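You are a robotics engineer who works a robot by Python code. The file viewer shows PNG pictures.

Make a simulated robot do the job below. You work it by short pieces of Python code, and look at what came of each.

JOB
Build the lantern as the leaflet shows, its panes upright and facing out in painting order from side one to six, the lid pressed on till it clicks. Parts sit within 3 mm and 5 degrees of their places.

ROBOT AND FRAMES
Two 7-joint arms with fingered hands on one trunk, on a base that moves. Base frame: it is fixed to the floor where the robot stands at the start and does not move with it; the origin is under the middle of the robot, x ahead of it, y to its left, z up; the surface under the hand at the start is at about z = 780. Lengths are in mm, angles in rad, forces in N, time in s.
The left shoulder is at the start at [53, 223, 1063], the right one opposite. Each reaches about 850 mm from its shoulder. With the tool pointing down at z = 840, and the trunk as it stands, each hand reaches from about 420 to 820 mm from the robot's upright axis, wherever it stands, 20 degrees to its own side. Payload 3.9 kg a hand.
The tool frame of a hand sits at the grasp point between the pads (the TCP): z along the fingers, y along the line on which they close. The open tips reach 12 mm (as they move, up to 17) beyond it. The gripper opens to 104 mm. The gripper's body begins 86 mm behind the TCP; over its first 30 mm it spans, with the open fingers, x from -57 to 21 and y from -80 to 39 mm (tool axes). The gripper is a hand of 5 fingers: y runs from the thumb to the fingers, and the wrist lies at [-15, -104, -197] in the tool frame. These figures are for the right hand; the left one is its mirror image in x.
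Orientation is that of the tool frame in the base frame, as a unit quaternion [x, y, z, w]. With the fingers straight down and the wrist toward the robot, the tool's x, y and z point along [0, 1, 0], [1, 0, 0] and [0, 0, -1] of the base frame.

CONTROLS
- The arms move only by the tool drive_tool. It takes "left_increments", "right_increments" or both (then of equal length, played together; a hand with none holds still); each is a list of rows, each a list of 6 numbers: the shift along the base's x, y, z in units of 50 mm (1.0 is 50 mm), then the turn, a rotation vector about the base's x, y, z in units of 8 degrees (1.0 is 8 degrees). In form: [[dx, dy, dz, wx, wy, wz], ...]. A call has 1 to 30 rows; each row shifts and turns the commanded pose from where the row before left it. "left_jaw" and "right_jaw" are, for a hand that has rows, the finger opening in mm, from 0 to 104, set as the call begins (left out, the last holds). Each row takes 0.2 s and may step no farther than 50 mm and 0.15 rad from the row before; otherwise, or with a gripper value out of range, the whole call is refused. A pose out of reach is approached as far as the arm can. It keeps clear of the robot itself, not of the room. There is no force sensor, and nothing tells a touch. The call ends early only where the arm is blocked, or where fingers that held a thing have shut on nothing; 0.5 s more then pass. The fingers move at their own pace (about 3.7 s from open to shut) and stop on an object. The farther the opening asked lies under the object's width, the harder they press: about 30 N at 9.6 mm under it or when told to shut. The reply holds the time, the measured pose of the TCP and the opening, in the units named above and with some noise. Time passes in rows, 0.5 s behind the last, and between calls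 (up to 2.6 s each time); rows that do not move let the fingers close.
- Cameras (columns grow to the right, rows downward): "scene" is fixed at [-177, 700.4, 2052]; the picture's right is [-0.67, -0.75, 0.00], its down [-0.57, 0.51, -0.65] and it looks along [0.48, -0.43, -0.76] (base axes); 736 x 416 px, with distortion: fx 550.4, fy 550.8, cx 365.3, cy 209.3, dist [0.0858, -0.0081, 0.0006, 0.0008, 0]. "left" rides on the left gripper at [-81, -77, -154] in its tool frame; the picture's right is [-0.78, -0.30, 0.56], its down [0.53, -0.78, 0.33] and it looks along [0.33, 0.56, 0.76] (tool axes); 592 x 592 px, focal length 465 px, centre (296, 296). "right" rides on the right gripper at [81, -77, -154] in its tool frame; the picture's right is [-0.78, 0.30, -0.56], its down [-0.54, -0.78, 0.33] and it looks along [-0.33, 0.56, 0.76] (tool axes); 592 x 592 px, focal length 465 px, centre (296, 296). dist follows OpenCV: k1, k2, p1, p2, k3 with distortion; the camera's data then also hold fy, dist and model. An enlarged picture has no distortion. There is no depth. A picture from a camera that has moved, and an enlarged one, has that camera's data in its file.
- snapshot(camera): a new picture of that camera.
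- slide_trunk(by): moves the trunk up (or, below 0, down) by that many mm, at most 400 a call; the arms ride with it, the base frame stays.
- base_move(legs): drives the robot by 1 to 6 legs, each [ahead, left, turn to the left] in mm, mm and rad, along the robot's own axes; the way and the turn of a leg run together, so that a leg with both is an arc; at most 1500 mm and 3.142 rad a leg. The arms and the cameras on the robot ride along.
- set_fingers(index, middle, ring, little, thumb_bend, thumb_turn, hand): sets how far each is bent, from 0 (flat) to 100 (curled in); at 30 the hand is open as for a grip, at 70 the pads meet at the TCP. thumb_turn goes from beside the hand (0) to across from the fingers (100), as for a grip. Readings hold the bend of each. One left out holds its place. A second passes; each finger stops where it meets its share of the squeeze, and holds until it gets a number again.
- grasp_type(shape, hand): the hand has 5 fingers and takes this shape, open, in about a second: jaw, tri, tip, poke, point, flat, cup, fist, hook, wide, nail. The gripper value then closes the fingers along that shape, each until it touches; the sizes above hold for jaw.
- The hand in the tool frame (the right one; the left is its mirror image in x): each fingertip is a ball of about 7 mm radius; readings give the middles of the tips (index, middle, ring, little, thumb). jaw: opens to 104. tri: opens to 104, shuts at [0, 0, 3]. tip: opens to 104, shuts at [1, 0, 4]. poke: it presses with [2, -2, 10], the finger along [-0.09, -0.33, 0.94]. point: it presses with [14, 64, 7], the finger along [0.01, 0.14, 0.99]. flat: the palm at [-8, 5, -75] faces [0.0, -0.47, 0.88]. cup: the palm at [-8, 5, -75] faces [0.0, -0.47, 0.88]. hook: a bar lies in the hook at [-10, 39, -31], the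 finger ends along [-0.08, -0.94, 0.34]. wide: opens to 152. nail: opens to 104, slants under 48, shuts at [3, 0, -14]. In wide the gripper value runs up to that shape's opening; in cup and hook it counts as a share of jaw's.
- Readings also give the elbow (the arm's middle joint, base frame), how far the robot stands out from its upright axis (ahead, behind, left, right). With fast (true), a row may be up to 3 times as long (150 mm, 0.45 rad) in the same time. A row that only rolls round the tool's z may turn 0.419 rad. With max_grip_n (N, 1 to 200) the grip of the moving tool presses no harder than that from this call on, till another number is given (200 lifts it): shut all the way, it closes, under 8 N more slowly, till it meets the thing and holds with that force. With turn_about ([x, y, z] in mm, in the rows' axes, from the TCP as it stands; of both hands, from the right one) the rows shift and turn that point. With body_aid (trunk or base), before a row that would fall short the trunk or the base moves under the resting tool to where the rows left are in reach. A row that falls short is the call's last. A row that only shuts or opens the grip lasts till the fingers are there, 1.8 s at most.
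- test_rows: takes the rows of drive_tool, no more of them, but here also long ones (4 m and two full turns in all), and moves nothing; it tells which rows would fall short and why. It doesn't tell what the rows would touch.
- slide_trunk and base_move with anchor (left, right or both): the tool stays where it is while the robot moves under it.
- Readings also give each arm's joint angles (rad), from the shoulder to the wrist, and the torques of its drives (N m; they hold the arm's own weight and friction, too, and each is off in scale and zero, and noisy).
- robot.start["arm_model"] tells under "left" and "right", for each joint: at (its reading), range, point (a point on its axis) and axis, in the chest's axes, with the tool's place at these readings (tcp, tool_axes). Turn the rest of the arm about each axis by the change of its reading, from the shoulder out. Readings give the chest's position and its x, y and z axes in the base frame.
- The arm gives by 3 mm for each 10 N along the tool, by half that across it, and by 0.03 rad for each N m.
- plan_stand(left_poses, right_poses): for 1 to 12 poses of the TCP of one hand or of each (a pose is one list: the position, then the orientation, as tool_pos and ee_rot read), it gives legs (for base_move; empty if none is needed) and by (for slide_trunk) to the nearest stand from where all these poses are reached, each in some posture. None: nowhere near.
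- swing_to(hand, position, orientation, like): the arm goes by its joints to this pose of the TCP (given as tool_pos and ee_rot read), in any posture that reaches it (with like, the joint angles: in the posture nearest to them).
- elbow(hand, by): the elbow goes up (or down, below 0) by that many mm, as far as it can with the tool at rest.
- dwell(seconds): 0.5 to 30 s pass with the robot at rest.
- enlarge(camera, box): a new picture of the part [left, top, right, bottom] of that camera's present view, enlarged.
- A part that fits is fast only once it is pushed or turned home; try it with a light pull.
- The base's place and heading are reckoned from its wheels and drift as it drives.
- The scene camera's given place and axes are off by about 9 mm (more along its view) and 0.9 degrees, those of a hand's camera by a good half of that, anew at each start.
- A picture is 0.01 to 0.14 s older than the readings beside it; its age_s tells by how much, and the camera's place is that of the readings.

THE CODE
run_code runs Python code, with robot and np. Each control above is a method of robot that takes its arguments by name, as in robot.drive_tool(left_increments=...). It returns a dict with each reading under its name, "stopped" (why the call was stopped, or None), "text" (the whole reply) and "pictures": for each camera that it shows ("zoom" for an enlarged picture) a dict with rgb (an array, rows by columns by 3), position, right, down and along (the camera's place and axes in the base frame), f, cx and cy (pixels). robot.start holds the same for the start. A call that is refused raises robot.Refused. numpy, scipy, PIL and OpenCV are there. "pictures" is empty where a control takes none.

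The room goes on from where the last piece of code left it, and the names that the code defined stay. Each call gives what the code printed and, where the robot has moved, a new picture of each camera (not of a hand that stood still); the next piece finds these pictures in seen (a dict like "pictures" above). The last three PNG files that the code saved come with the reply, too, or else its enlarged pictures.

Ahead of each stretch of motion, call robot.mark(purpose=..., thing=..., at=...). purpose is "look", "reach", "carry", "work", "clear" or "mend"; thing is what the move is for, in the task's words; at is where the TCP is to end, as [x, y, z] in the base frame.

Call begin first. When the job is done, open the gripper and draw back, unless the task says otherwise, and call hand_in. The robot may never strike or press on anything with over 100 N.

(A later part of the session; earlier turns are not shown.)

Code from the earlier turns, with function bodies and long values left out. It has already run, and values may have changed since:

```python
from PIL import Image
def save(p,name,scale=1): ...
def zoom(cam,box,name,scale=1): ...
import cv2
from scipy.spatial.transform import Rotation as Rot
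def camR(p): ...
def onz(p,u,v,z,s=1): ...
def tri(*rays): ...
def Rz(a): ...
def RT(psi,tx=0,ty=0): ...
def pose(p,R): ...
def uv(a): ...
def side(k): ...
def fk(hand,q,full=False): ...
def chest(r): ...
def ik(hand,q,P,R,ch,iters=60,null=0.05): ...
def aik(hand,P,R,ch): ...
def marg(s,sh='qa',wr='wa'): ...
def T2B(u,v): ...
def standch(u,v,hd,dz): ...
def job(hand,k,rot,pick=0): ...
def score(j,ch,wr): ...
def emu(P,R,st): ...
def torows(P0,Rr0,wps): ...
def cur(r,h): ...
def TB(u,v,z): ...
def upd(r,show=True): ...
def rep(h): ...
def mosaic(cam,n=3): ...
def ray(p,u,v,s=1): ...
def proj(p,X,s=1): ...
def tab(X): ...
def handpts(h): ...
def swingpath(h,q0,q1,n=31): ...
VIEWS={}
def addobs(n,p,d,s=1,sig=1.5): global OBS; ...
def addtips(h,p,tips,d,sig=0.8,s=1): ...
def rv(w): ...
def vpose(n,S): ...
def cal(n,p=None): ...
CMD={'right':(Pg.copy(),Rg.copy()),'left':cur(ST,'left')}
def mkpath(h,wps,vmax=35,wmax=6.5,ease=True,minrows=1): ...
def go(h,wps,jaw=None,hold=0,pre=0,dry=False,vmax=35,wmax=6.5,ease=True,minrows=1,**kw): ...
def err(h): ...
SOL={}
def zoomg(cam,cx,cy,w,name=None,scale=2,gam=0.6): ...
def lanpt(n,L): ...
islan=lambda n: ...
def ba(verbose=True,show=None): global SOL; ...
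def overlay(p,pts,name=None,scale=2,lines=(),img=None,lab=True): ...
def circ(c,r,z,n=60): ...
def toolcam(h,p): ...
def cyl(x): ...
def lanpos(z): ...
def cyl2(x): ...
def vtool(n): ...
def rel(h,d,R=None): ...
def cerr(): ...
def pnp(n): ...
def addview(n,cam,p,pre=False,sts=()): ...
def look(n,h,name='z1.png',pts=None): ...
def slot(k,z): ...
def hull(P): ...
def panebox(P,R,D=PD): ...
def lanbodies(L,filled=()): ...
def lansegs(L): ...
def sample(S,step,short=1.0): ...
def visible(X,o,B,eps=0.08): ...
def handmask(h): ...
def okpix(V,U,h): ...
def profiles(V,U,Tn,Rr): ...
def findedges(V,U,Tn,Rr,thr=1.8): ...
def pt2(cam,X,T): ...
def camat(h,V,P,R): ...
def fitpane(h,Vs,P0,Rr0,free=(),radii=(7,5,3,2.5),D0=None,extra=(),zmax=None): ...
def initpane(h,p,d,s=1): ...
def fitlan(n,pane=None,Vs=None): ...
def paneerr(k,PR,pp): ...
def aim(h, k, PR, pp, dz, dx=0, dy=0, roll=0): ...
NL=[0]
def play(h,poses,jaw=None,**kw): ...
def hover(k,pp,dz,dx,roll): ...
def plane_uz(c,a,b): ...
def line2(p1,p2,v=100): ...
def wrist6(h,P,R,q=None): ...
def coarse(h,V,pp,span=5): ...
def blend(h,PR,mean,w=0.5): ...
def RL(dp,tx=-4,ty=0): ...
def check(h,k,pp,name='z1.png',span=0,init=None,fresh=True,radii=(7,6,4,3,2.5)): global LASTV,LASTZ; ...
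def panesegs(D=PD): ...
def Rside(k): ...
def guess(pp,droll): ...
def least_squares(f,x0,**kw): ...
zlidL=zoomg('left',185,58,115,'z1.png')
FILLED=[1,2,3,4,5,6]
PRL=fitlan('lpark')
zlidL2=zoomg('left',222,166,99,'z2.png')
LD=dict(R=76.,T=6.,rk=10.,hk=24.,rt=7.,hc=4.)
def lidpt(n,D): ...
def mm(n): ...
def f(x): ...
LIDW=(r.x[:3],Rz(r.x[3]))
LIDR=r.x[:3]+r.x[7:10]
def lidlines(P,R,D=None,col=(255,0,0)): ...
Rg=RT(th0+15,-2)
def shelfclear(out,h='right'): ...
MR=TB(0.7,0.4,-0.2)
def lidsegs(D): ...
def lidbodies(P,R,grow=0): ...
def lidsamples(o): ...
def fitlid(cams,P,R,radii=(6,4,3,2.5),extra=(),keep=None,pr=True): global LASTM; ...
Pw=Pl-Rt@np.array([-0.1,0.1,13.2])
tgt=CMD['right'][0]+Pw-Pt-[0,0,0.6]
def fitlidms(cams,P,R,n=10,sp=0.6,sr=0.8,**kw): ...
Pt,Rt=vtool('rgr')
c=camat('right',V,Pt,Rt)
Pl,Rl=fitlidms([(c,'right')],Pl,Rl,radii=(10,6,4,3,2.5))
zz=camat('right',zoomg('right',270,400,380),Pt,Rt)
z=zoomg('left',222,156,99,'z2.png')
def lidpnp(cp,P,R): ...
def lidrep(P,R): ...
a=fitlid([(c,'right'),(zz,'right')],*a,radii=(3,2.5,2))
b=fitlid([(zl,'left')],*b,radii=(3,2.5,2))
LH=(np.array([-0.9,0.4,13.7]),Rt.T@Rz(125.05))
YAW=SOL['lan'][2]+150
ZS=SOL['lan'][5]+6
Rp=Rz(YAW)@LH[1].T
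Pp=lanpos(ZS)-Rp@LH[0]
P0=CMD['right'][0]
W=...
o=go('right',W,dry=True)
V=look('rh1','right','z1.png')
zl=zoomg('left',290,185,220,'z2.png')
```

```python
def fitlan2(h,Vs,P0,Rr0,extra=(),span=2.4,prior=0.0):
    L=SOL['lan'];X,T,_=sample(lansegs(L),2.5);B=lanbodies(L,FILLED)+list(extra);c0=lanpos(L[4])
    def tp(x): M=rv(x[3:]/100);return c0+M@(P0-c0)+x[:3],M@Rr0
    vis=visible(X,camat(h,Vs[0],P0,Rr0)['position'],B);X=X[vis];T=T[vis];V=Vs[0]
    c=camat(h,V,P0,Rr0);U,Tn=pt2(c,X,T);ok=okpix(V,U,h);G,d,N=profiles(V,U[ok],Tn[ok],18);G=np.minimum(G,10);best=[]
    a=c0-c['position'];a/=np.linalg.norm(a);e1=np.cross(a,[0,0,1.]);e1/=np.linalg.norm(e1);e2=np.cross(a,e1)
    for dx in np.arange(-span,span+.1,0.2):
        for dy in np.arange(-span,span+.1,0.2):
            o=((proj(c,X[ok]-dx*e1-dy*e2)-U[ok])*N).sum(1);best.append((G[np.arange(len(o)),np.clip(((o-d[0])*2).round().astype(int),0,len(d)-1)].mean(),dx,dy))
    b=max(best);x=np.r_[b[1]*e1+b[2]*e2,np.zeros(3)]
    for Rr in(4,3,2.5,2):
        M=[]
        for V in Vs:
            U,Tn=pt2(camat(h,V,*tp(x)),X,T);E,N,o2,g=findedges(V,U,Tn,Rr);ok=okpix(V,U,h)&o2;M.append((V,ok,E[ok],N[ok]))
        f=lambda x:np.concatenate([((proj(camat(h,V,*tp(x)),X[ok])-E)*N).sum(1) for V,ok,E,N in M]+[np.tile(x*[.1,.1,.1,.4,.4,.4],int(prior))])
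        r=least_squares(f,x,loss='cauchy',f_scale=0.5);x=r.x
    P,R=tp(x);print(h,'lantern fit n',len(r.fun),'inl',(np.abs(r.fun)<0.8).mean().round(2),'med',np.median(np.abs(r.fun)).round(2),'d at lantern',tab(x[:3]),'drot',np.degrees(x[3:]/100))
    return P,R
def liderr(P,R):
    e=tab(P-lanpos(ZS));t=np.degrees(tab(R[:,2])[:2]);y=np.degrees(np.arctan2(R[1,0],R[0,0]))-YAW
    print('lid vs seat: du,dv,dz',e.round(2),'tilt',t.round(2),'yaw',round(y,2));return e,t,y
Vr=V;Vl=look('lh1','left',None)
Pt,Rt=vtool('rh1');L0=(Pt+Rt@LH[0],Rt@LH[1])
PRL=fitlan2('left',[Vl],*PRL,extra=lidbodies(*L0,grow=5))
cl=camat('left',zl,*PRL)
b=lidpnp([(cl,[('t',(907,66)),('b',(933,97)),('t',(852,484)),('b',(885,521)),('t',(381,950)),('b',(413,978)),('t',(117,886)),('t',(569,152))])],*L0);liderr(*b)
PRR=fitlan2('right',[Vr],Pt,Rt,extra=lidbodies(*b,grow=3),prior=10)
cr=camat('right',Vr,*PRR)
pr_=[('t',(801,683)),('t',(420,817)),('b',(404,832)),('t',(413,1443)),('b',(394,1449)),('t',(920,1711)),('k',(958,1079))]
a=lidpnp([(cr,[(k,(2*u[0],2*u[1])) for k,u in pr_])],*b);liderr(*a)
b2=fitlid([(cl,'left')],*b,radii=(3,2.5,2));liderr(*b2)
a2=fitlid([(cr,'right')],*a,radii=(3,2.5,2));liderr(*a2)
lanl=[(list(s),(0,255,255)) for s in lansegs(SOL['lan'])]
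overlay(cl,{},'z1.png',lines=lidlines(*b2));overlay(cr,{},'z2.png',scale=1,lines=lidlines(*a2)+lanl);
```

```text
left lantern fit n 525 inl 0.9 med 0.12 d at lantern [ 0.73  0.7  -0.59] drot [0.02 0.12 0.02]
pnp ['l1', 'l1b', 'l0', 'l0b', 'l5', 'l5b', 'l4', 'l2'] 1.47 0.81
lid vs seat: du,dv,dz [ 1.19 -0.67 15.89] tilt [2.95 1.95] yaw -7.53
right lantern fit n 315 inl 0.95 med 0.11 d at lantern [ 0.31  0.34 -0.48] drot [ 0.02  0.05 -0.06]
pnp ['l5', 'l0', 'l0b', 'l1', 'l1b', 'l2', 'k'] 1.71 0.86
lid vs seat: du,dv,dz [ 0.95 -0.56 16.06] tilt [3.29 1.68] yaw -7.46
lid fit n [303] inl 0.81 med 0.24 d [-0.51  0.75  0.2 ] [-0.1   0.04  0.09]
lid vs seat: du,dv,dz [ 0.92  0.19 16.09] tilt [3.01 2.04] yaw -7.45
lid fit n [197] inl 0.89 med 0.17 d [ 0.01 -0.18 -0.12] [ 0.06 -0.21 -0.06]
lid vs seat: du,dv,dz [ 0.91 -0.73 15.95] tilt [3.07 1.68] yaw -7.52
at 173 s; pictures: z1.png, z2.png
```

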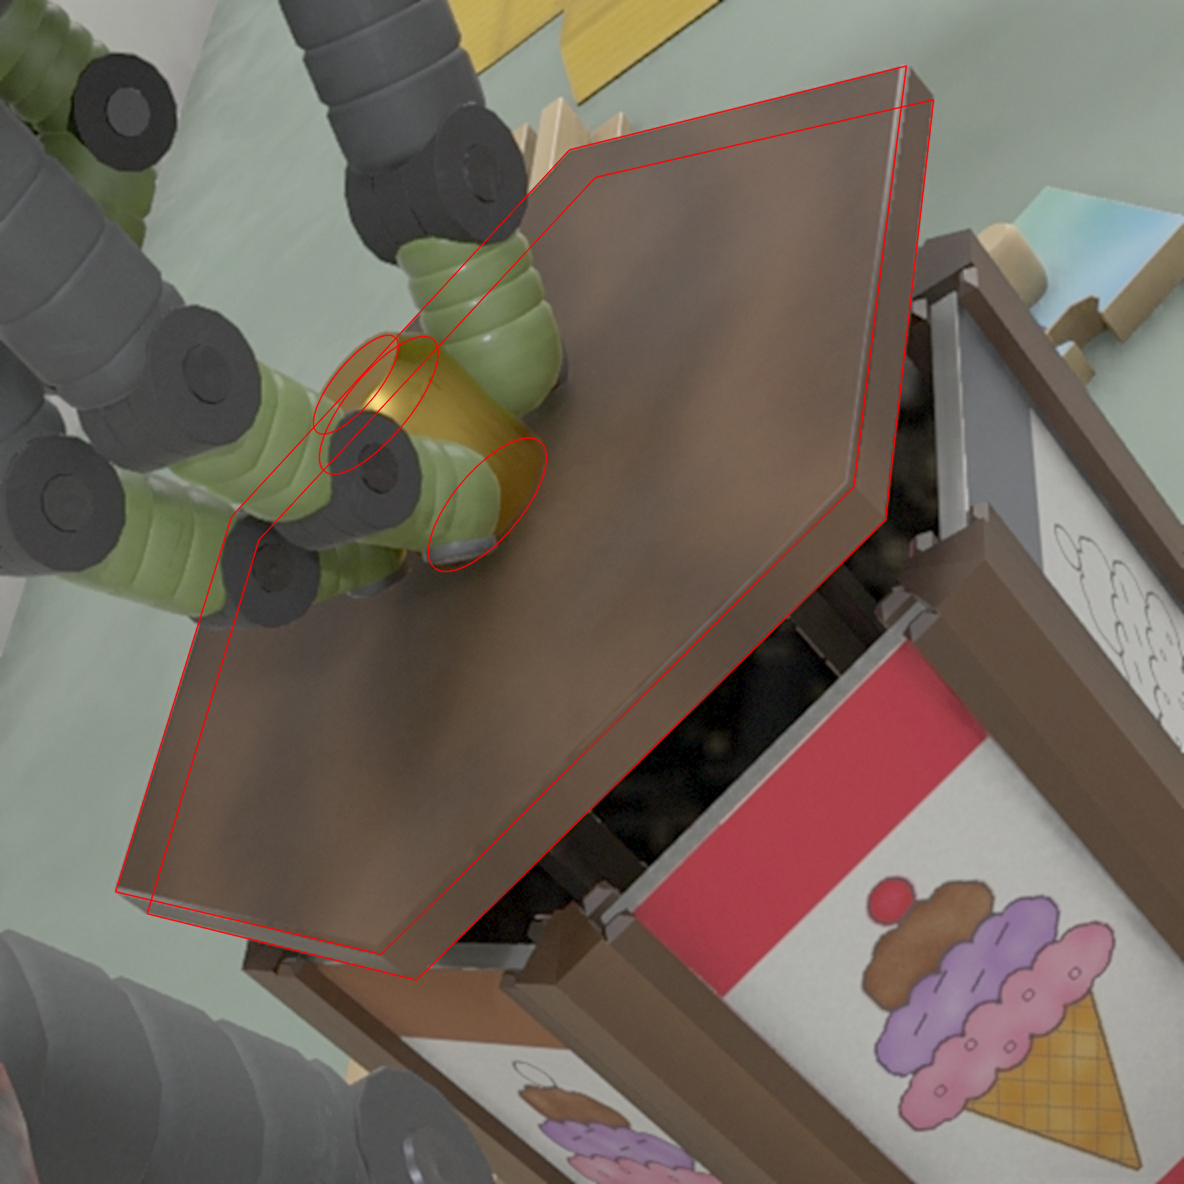

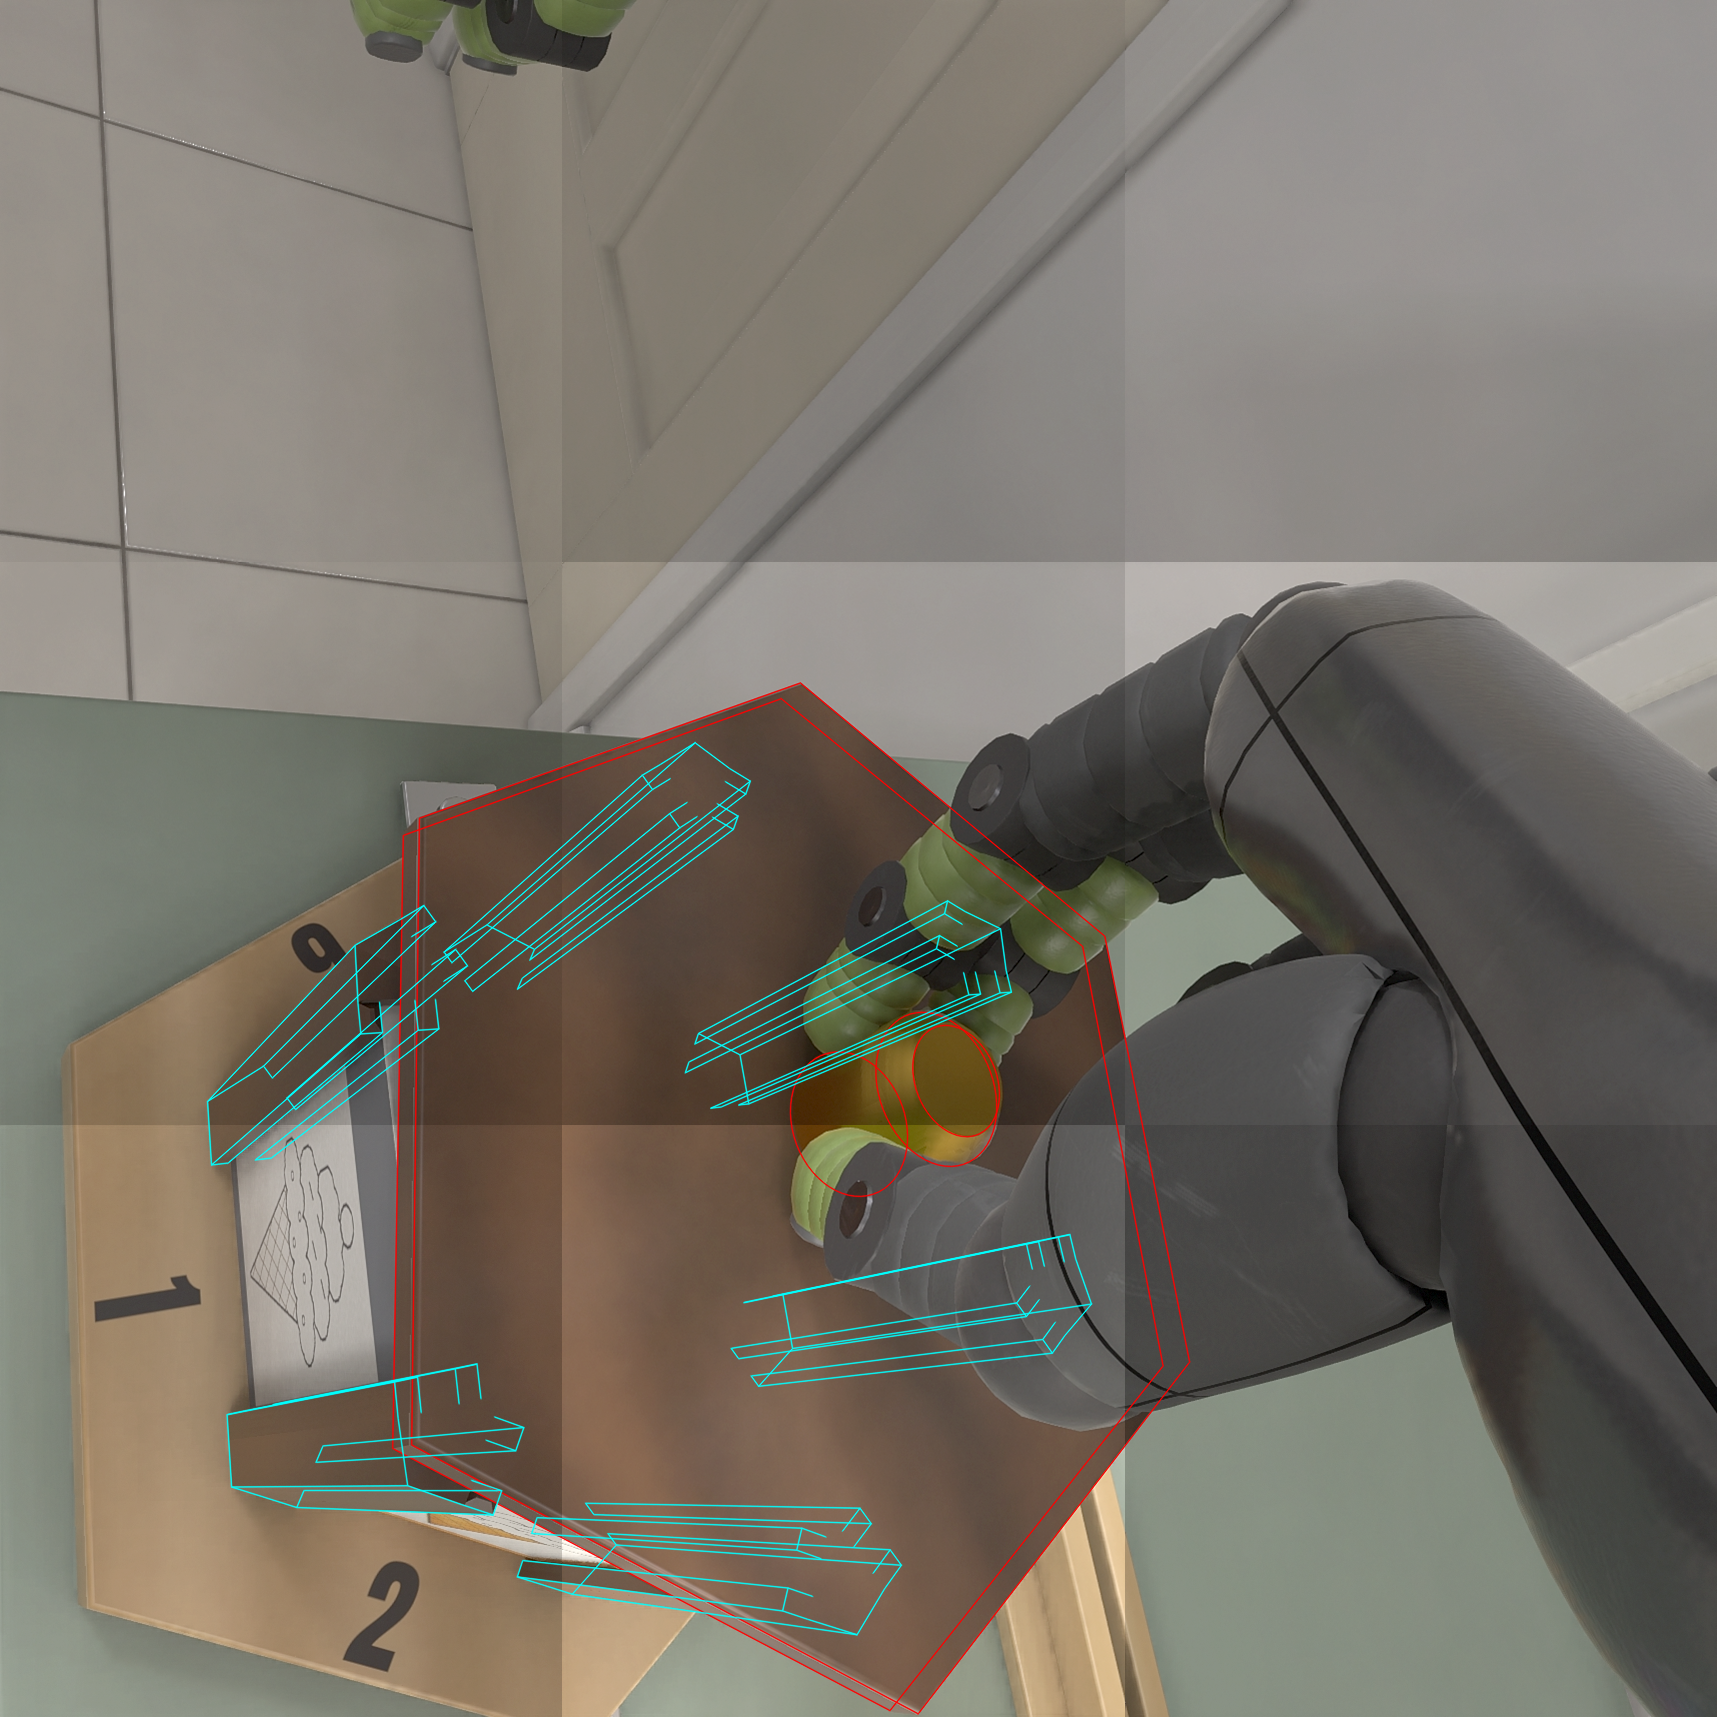

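```python
LW=fitlid([(cl,'left'),(cr,'right')],*a2,radii=(4,3,2.5,2));liderr(*LW)
LH=(PRR[1].T@(LW[0]-PRR[0]),PRR[1].T@LW[1]);print('in hand',LH[0],'true-cmd',tab(PRR[0]-CMD['right'][0]))
def lidaim(dz,du=0,dv=0,PR=None):
    PR=PR or PRR;Rt=Rz(YAW)@LH[1].T;Pt=lanpos(ZS+dz)+TB(du,dv,0)-Rt@LH[0]
    return (CMD['right'][0]+Pt-PR[0],Rt@PR[1].T@CMD['right'][1])
def lidcheck(pred=None,radii=(8,6,4,3,2.5),n=10,sp=0.6,sr=0.8):
    global PRL,PRR,LW,LH,cl,cr,Vr,Vl,zl
    NL[0]+=1;n_=f'h{NL[0]}';Vr=look(n_,'right',None);Pt,Rt=vtool(n_);VIEWS.pop(n_);Vl=look(n_,'left',None);VIEWS.pop(n_);zl=zoomg('left',292,188,200)
    L0=pred or (Pt+Rt@LH[0],Rt@LH[1])
    PRL=fitlan2('left',[Vl],*PRL,extra=lidbodies(*L0,grow=4));PRR=fitlan2('right',[Vr],Pt,Rt,extra=lidbodies(*L0,grow=4),prior=10)
    cl=camat('left',zl,*PRL);cr=camat('right',Vr,*PRR);L0=pred or (PRR[0]+PRR[1]@LH[0],PRR[1]@LH[1])
    LW=fitlidms([(cl,'left'),(cr,'right')],*L0,n=n,sp=sp,sr=sr,radii=radii);o=liderr(*LW)
    H=(PRR[1].T@(LW[0]-PRR[0]),PRR[1].T@LW[1]);print('in hand',H[0],'turned in hand by',np.degrees(Rot.from_matrix(H[1]@LH[1].T).as_rotvec()),'true-cmd',tab(PRR[0]-CMD['right'][0]));LH=H
    overlay(cl,{},'z1.png',lines=lidlines(*LW));overlay(camat('right',zoomg('right',250,410,360),*PRR),{},'z2.png',lines=lidlines(*LW));return o
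go('right',[lidaim(10.3)],minrows=3)
lidcheck()
```

```text
lid fit n [275, 197] inl 0.66 med 0.36 d [ 0.03  0.02 -0.04] [-0.   -0.12 -0.  ]
lid vs seat: du,dv,dz [ 0.95 -0.72 15.91] tilt [2.95 1.72] yaw -7.52
in hand [-2.5   0.99 13.77] true-cmd [ 0.03  0.14 -1.23]
right t 173.6 pos [342.9 330.1 926.5] tab [422.15 219.85 926.5 ] psi 80.07 z [0.041, 0.079, -0.996] gap 11.9 
  q [1.328, 0.199, -1.422, 1.731, 0.986, -1.035, 0.452] elbow [375.4, -88.5, 1080.8] 
  bend [67.0, 64.0, 100.0, 100.0, 65.0, 100.0] tips [[7.7, 11.6, 4.4], [-11.8, 14.4, 4.0], [-25.5, -4.0, -65.5], [-36.5, -4.8, -70.6], [-0.5, -13.7, 2.2]] 
  tq [19.41, -1.55, 10.04, 2.59, -0.33, 0.93, 0.16]
  meas-cmd [-1.46  1.27 -0.49] rot deg [ 0.06 -0.01 -0.01] chest [-37.2, 66.6, 1171.4]
left lantern fit n 447 inl 0.95 med 0.1 d at lantern [-0.01  0.05  0.02] drot [-0.04 -0.03  0.  ]
right lantern fit n 294 inl 0.98 med 0.1 d at lantern [ 0.41 -0.41  0.05] drot [-0.01  0.11 -0.09]
scores [231, 231, 231, 231, 231, 231, 231, 231, 231, 230]
lid fit n [294, 151] inl 0.73 med 0.35 d [ 0. -0. -0.] [-0.    0.   -0.01]
lid vs seat: du,dv,dz [ 0.2   1.42 10.79] tilt [-0.25  0.42] yaw -0.9
in hand [-3.25  1.51 13.9 ] turned in hand by [ 0.58 -0.68  0.92] true-cmd [-0.67  1.34 -0.67]
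at 174 s; pictures: scene, right, z1.png, z2.png
```

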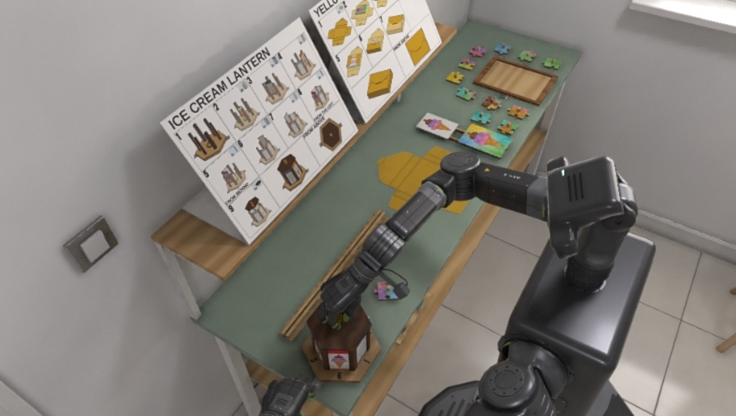

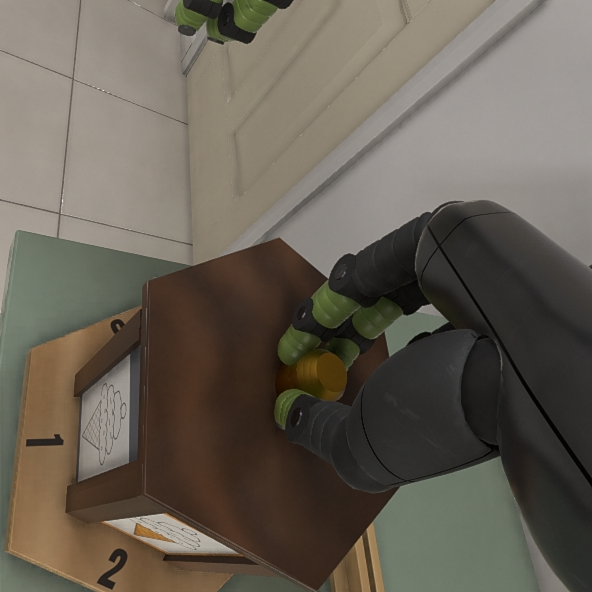

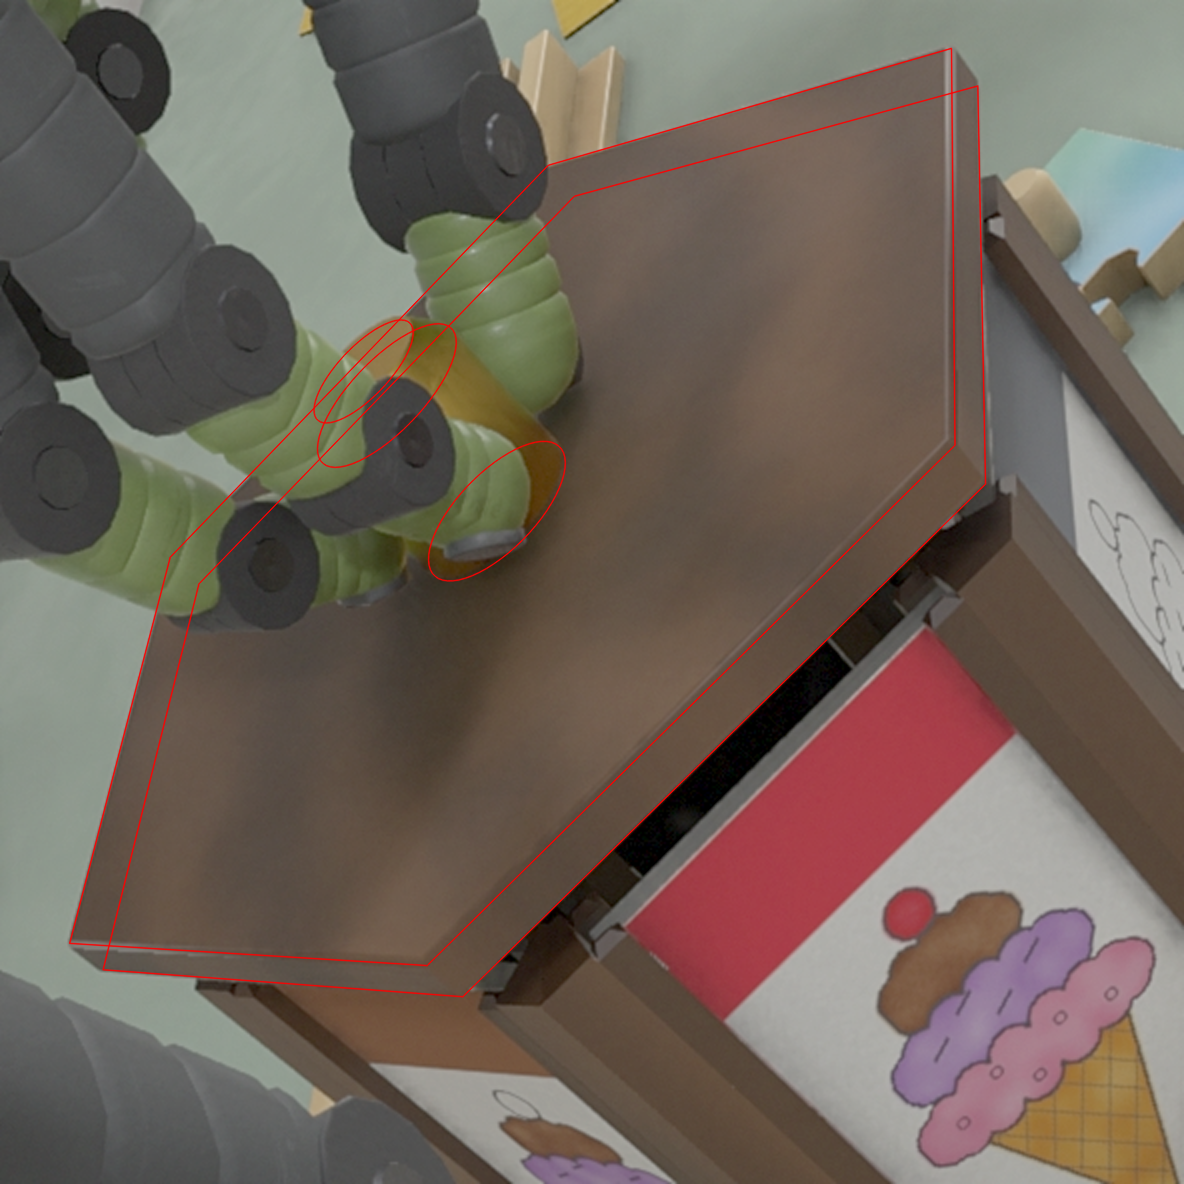

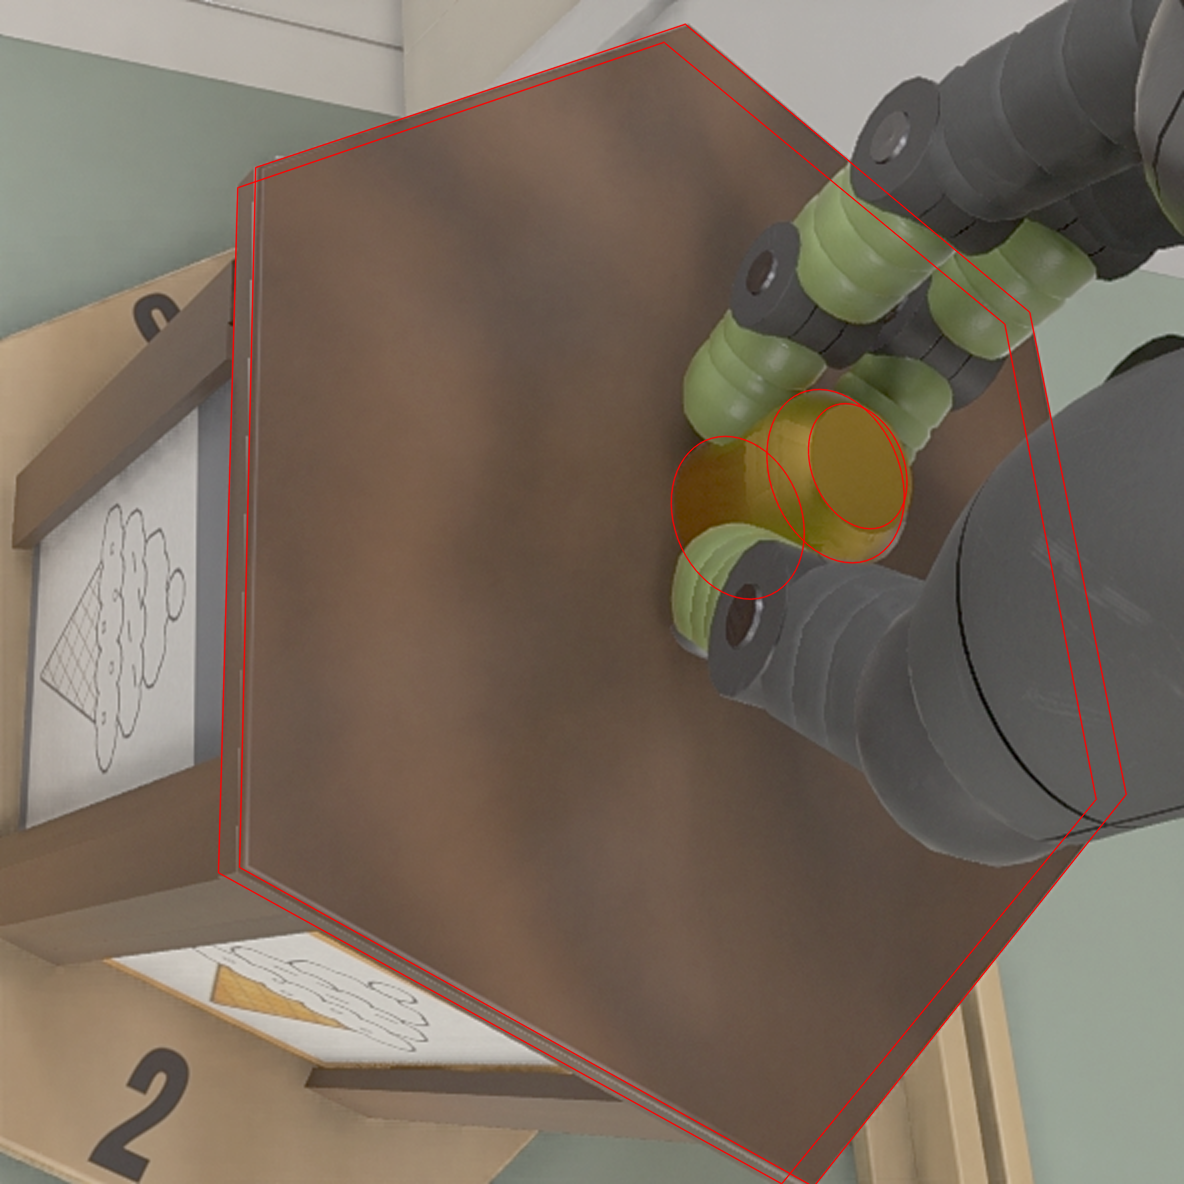

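```python
PRa=blend('right',PRR,(0.4,0.3,-0.8))
play('right',[lidaim(dz,PR=PRa) for dz in (9,7,4,0.8)])
lidcheck()
```

```text
right t 174.8 pos [344.1 328.4 918.8] tab [422.82 217.89 918.8 ] psi 80.74 z [0.031, 0.086, -0.996] gap 12.0 
  q [1.309, 0.208, -1.428, 1.726, 0.99, -1.011, 0.426] elbow [376.1, -95.8, 1074.9] 
  bend [68.0, 64.0, 100.0, 100.0, 65.0, 100.0] tips [[7.7, 11.6, 4.4], [-11.8, 14.4, 4.0], [-25.5, -4.0, -65.5], [-36.5, -4.8, -70.6], [-0.5, -12.9, 2.0]] 
  tq [16.4, -1.13, 6.52, 1.21, -0.43, 0.14, 0.02]
  meas-cmd [-0.13  0.37  1.73] rot deg [ 0.14  0.12 -0.19] chest [-37.8, 66.9, 1171.5]
left lantern fit n 400 inl 0.97 med 0.09 d at lantern [-0.23  0.52  0.04] drot [0.02 0.   0.03]
right lantern fit n 290 inl 0.99 med 0.09 d at lantern [-0.68  0.99 -0.44] drot [ 0.   -0.01  0.03]
scores [220, 217, 216, 216, 216, 216, 216, 207, 175, 163]
lid fit n [296, 138] inl 0.72 med 0.38 d [-0.   -0.01 -0.  ] [ 0.  0. -0.]
lid vs seat: du,dv,dz [-0.07  0.09  3.31] tilt [-1.22  1.47] yaw 1.36
in hand [-3.7   1.3  13.56] turned in hand by [ 0.85 -1.61 -1.57] true-cmd [-0.5   1.31  1.44]
at 175 s; pictures: scene, right, z1.png, z2.png
```

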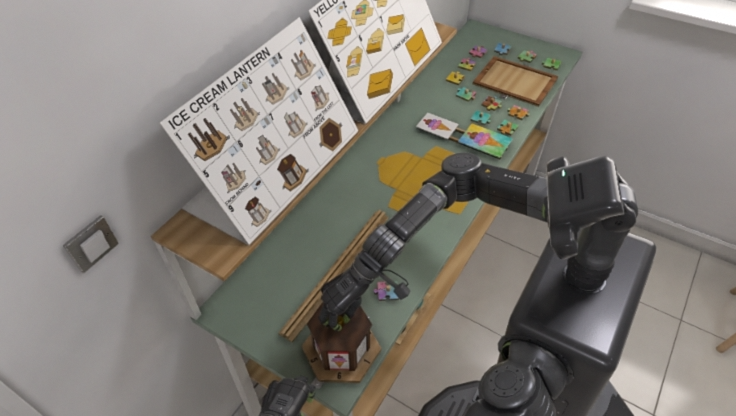

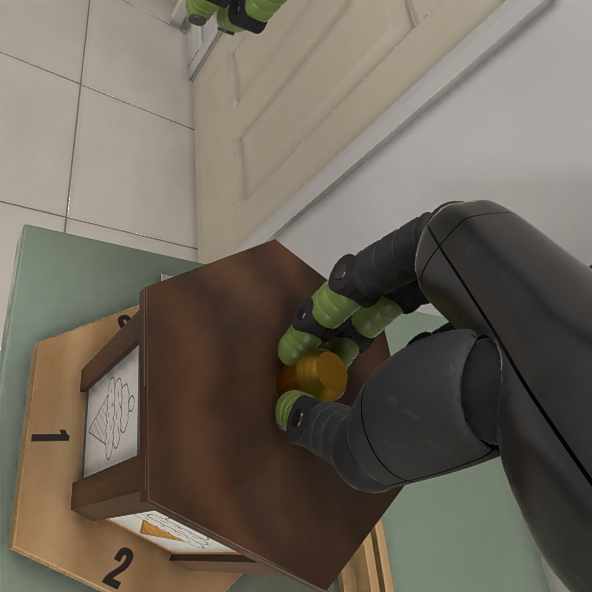

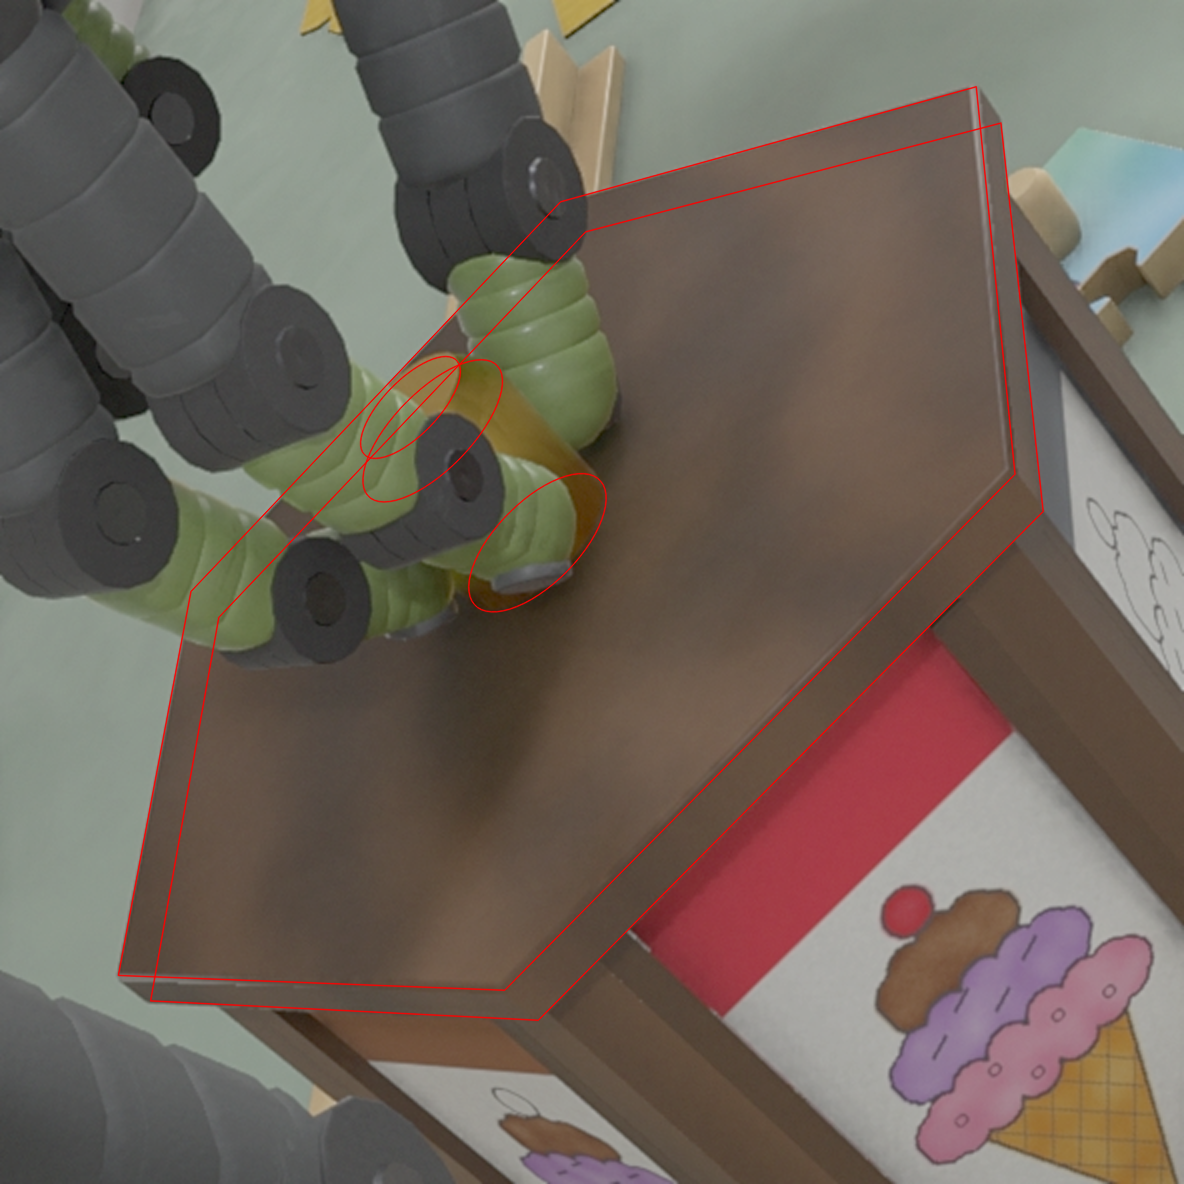

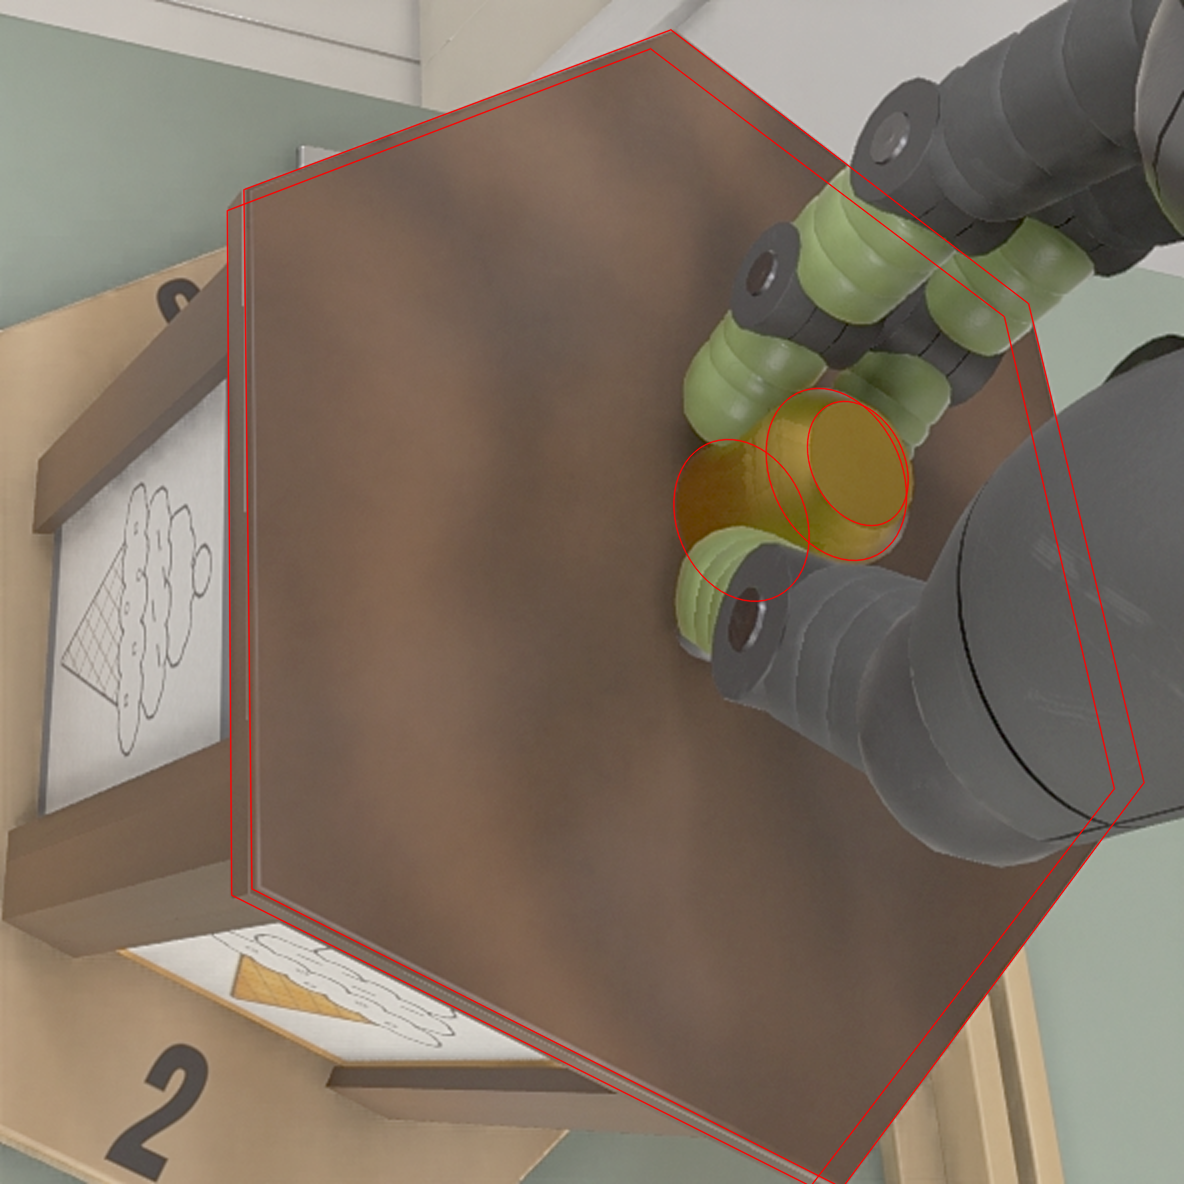

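```python
def bright(p,box,sc,g=0.45,gain=3.0):
    im=p['rgb'][box[1]:box[3],box[0]:box[2]].astype(float)/255
    return cv2.resize((255*np.clip(im*gain,0,1)**g).astype(np.uint8),None,fx=sc,fy=sc,interpolation=cv2.INTER_CUBIC)
Image.fromarray(bright(zlidL2,(100,170,520,560),4,0.7,5)).save('z1.png')
Image.fromarray(bright(zlidL,(60,170,560,592),3,0.7,5)).save('z2.png')
print(SOL['lan'])
print([k for k in VIEWS])
```

```text
[347.83 330.97  16.18 793.95 894.66 895.88  55.96   5.     2.97  23.    27.42]
['R0', 'L0', 'S', 'A', 'B', 'C', 'E', 'F', 'G', 'H', 'I', 'J', 'K', 'M', 'N', 'O', 'P', 'Q', 'R', 'lpark', 'rpark', 'rpre', 'rgr', 'rh1', 'lh1']
at 175 s; pictures: z1.png, z2.png
```

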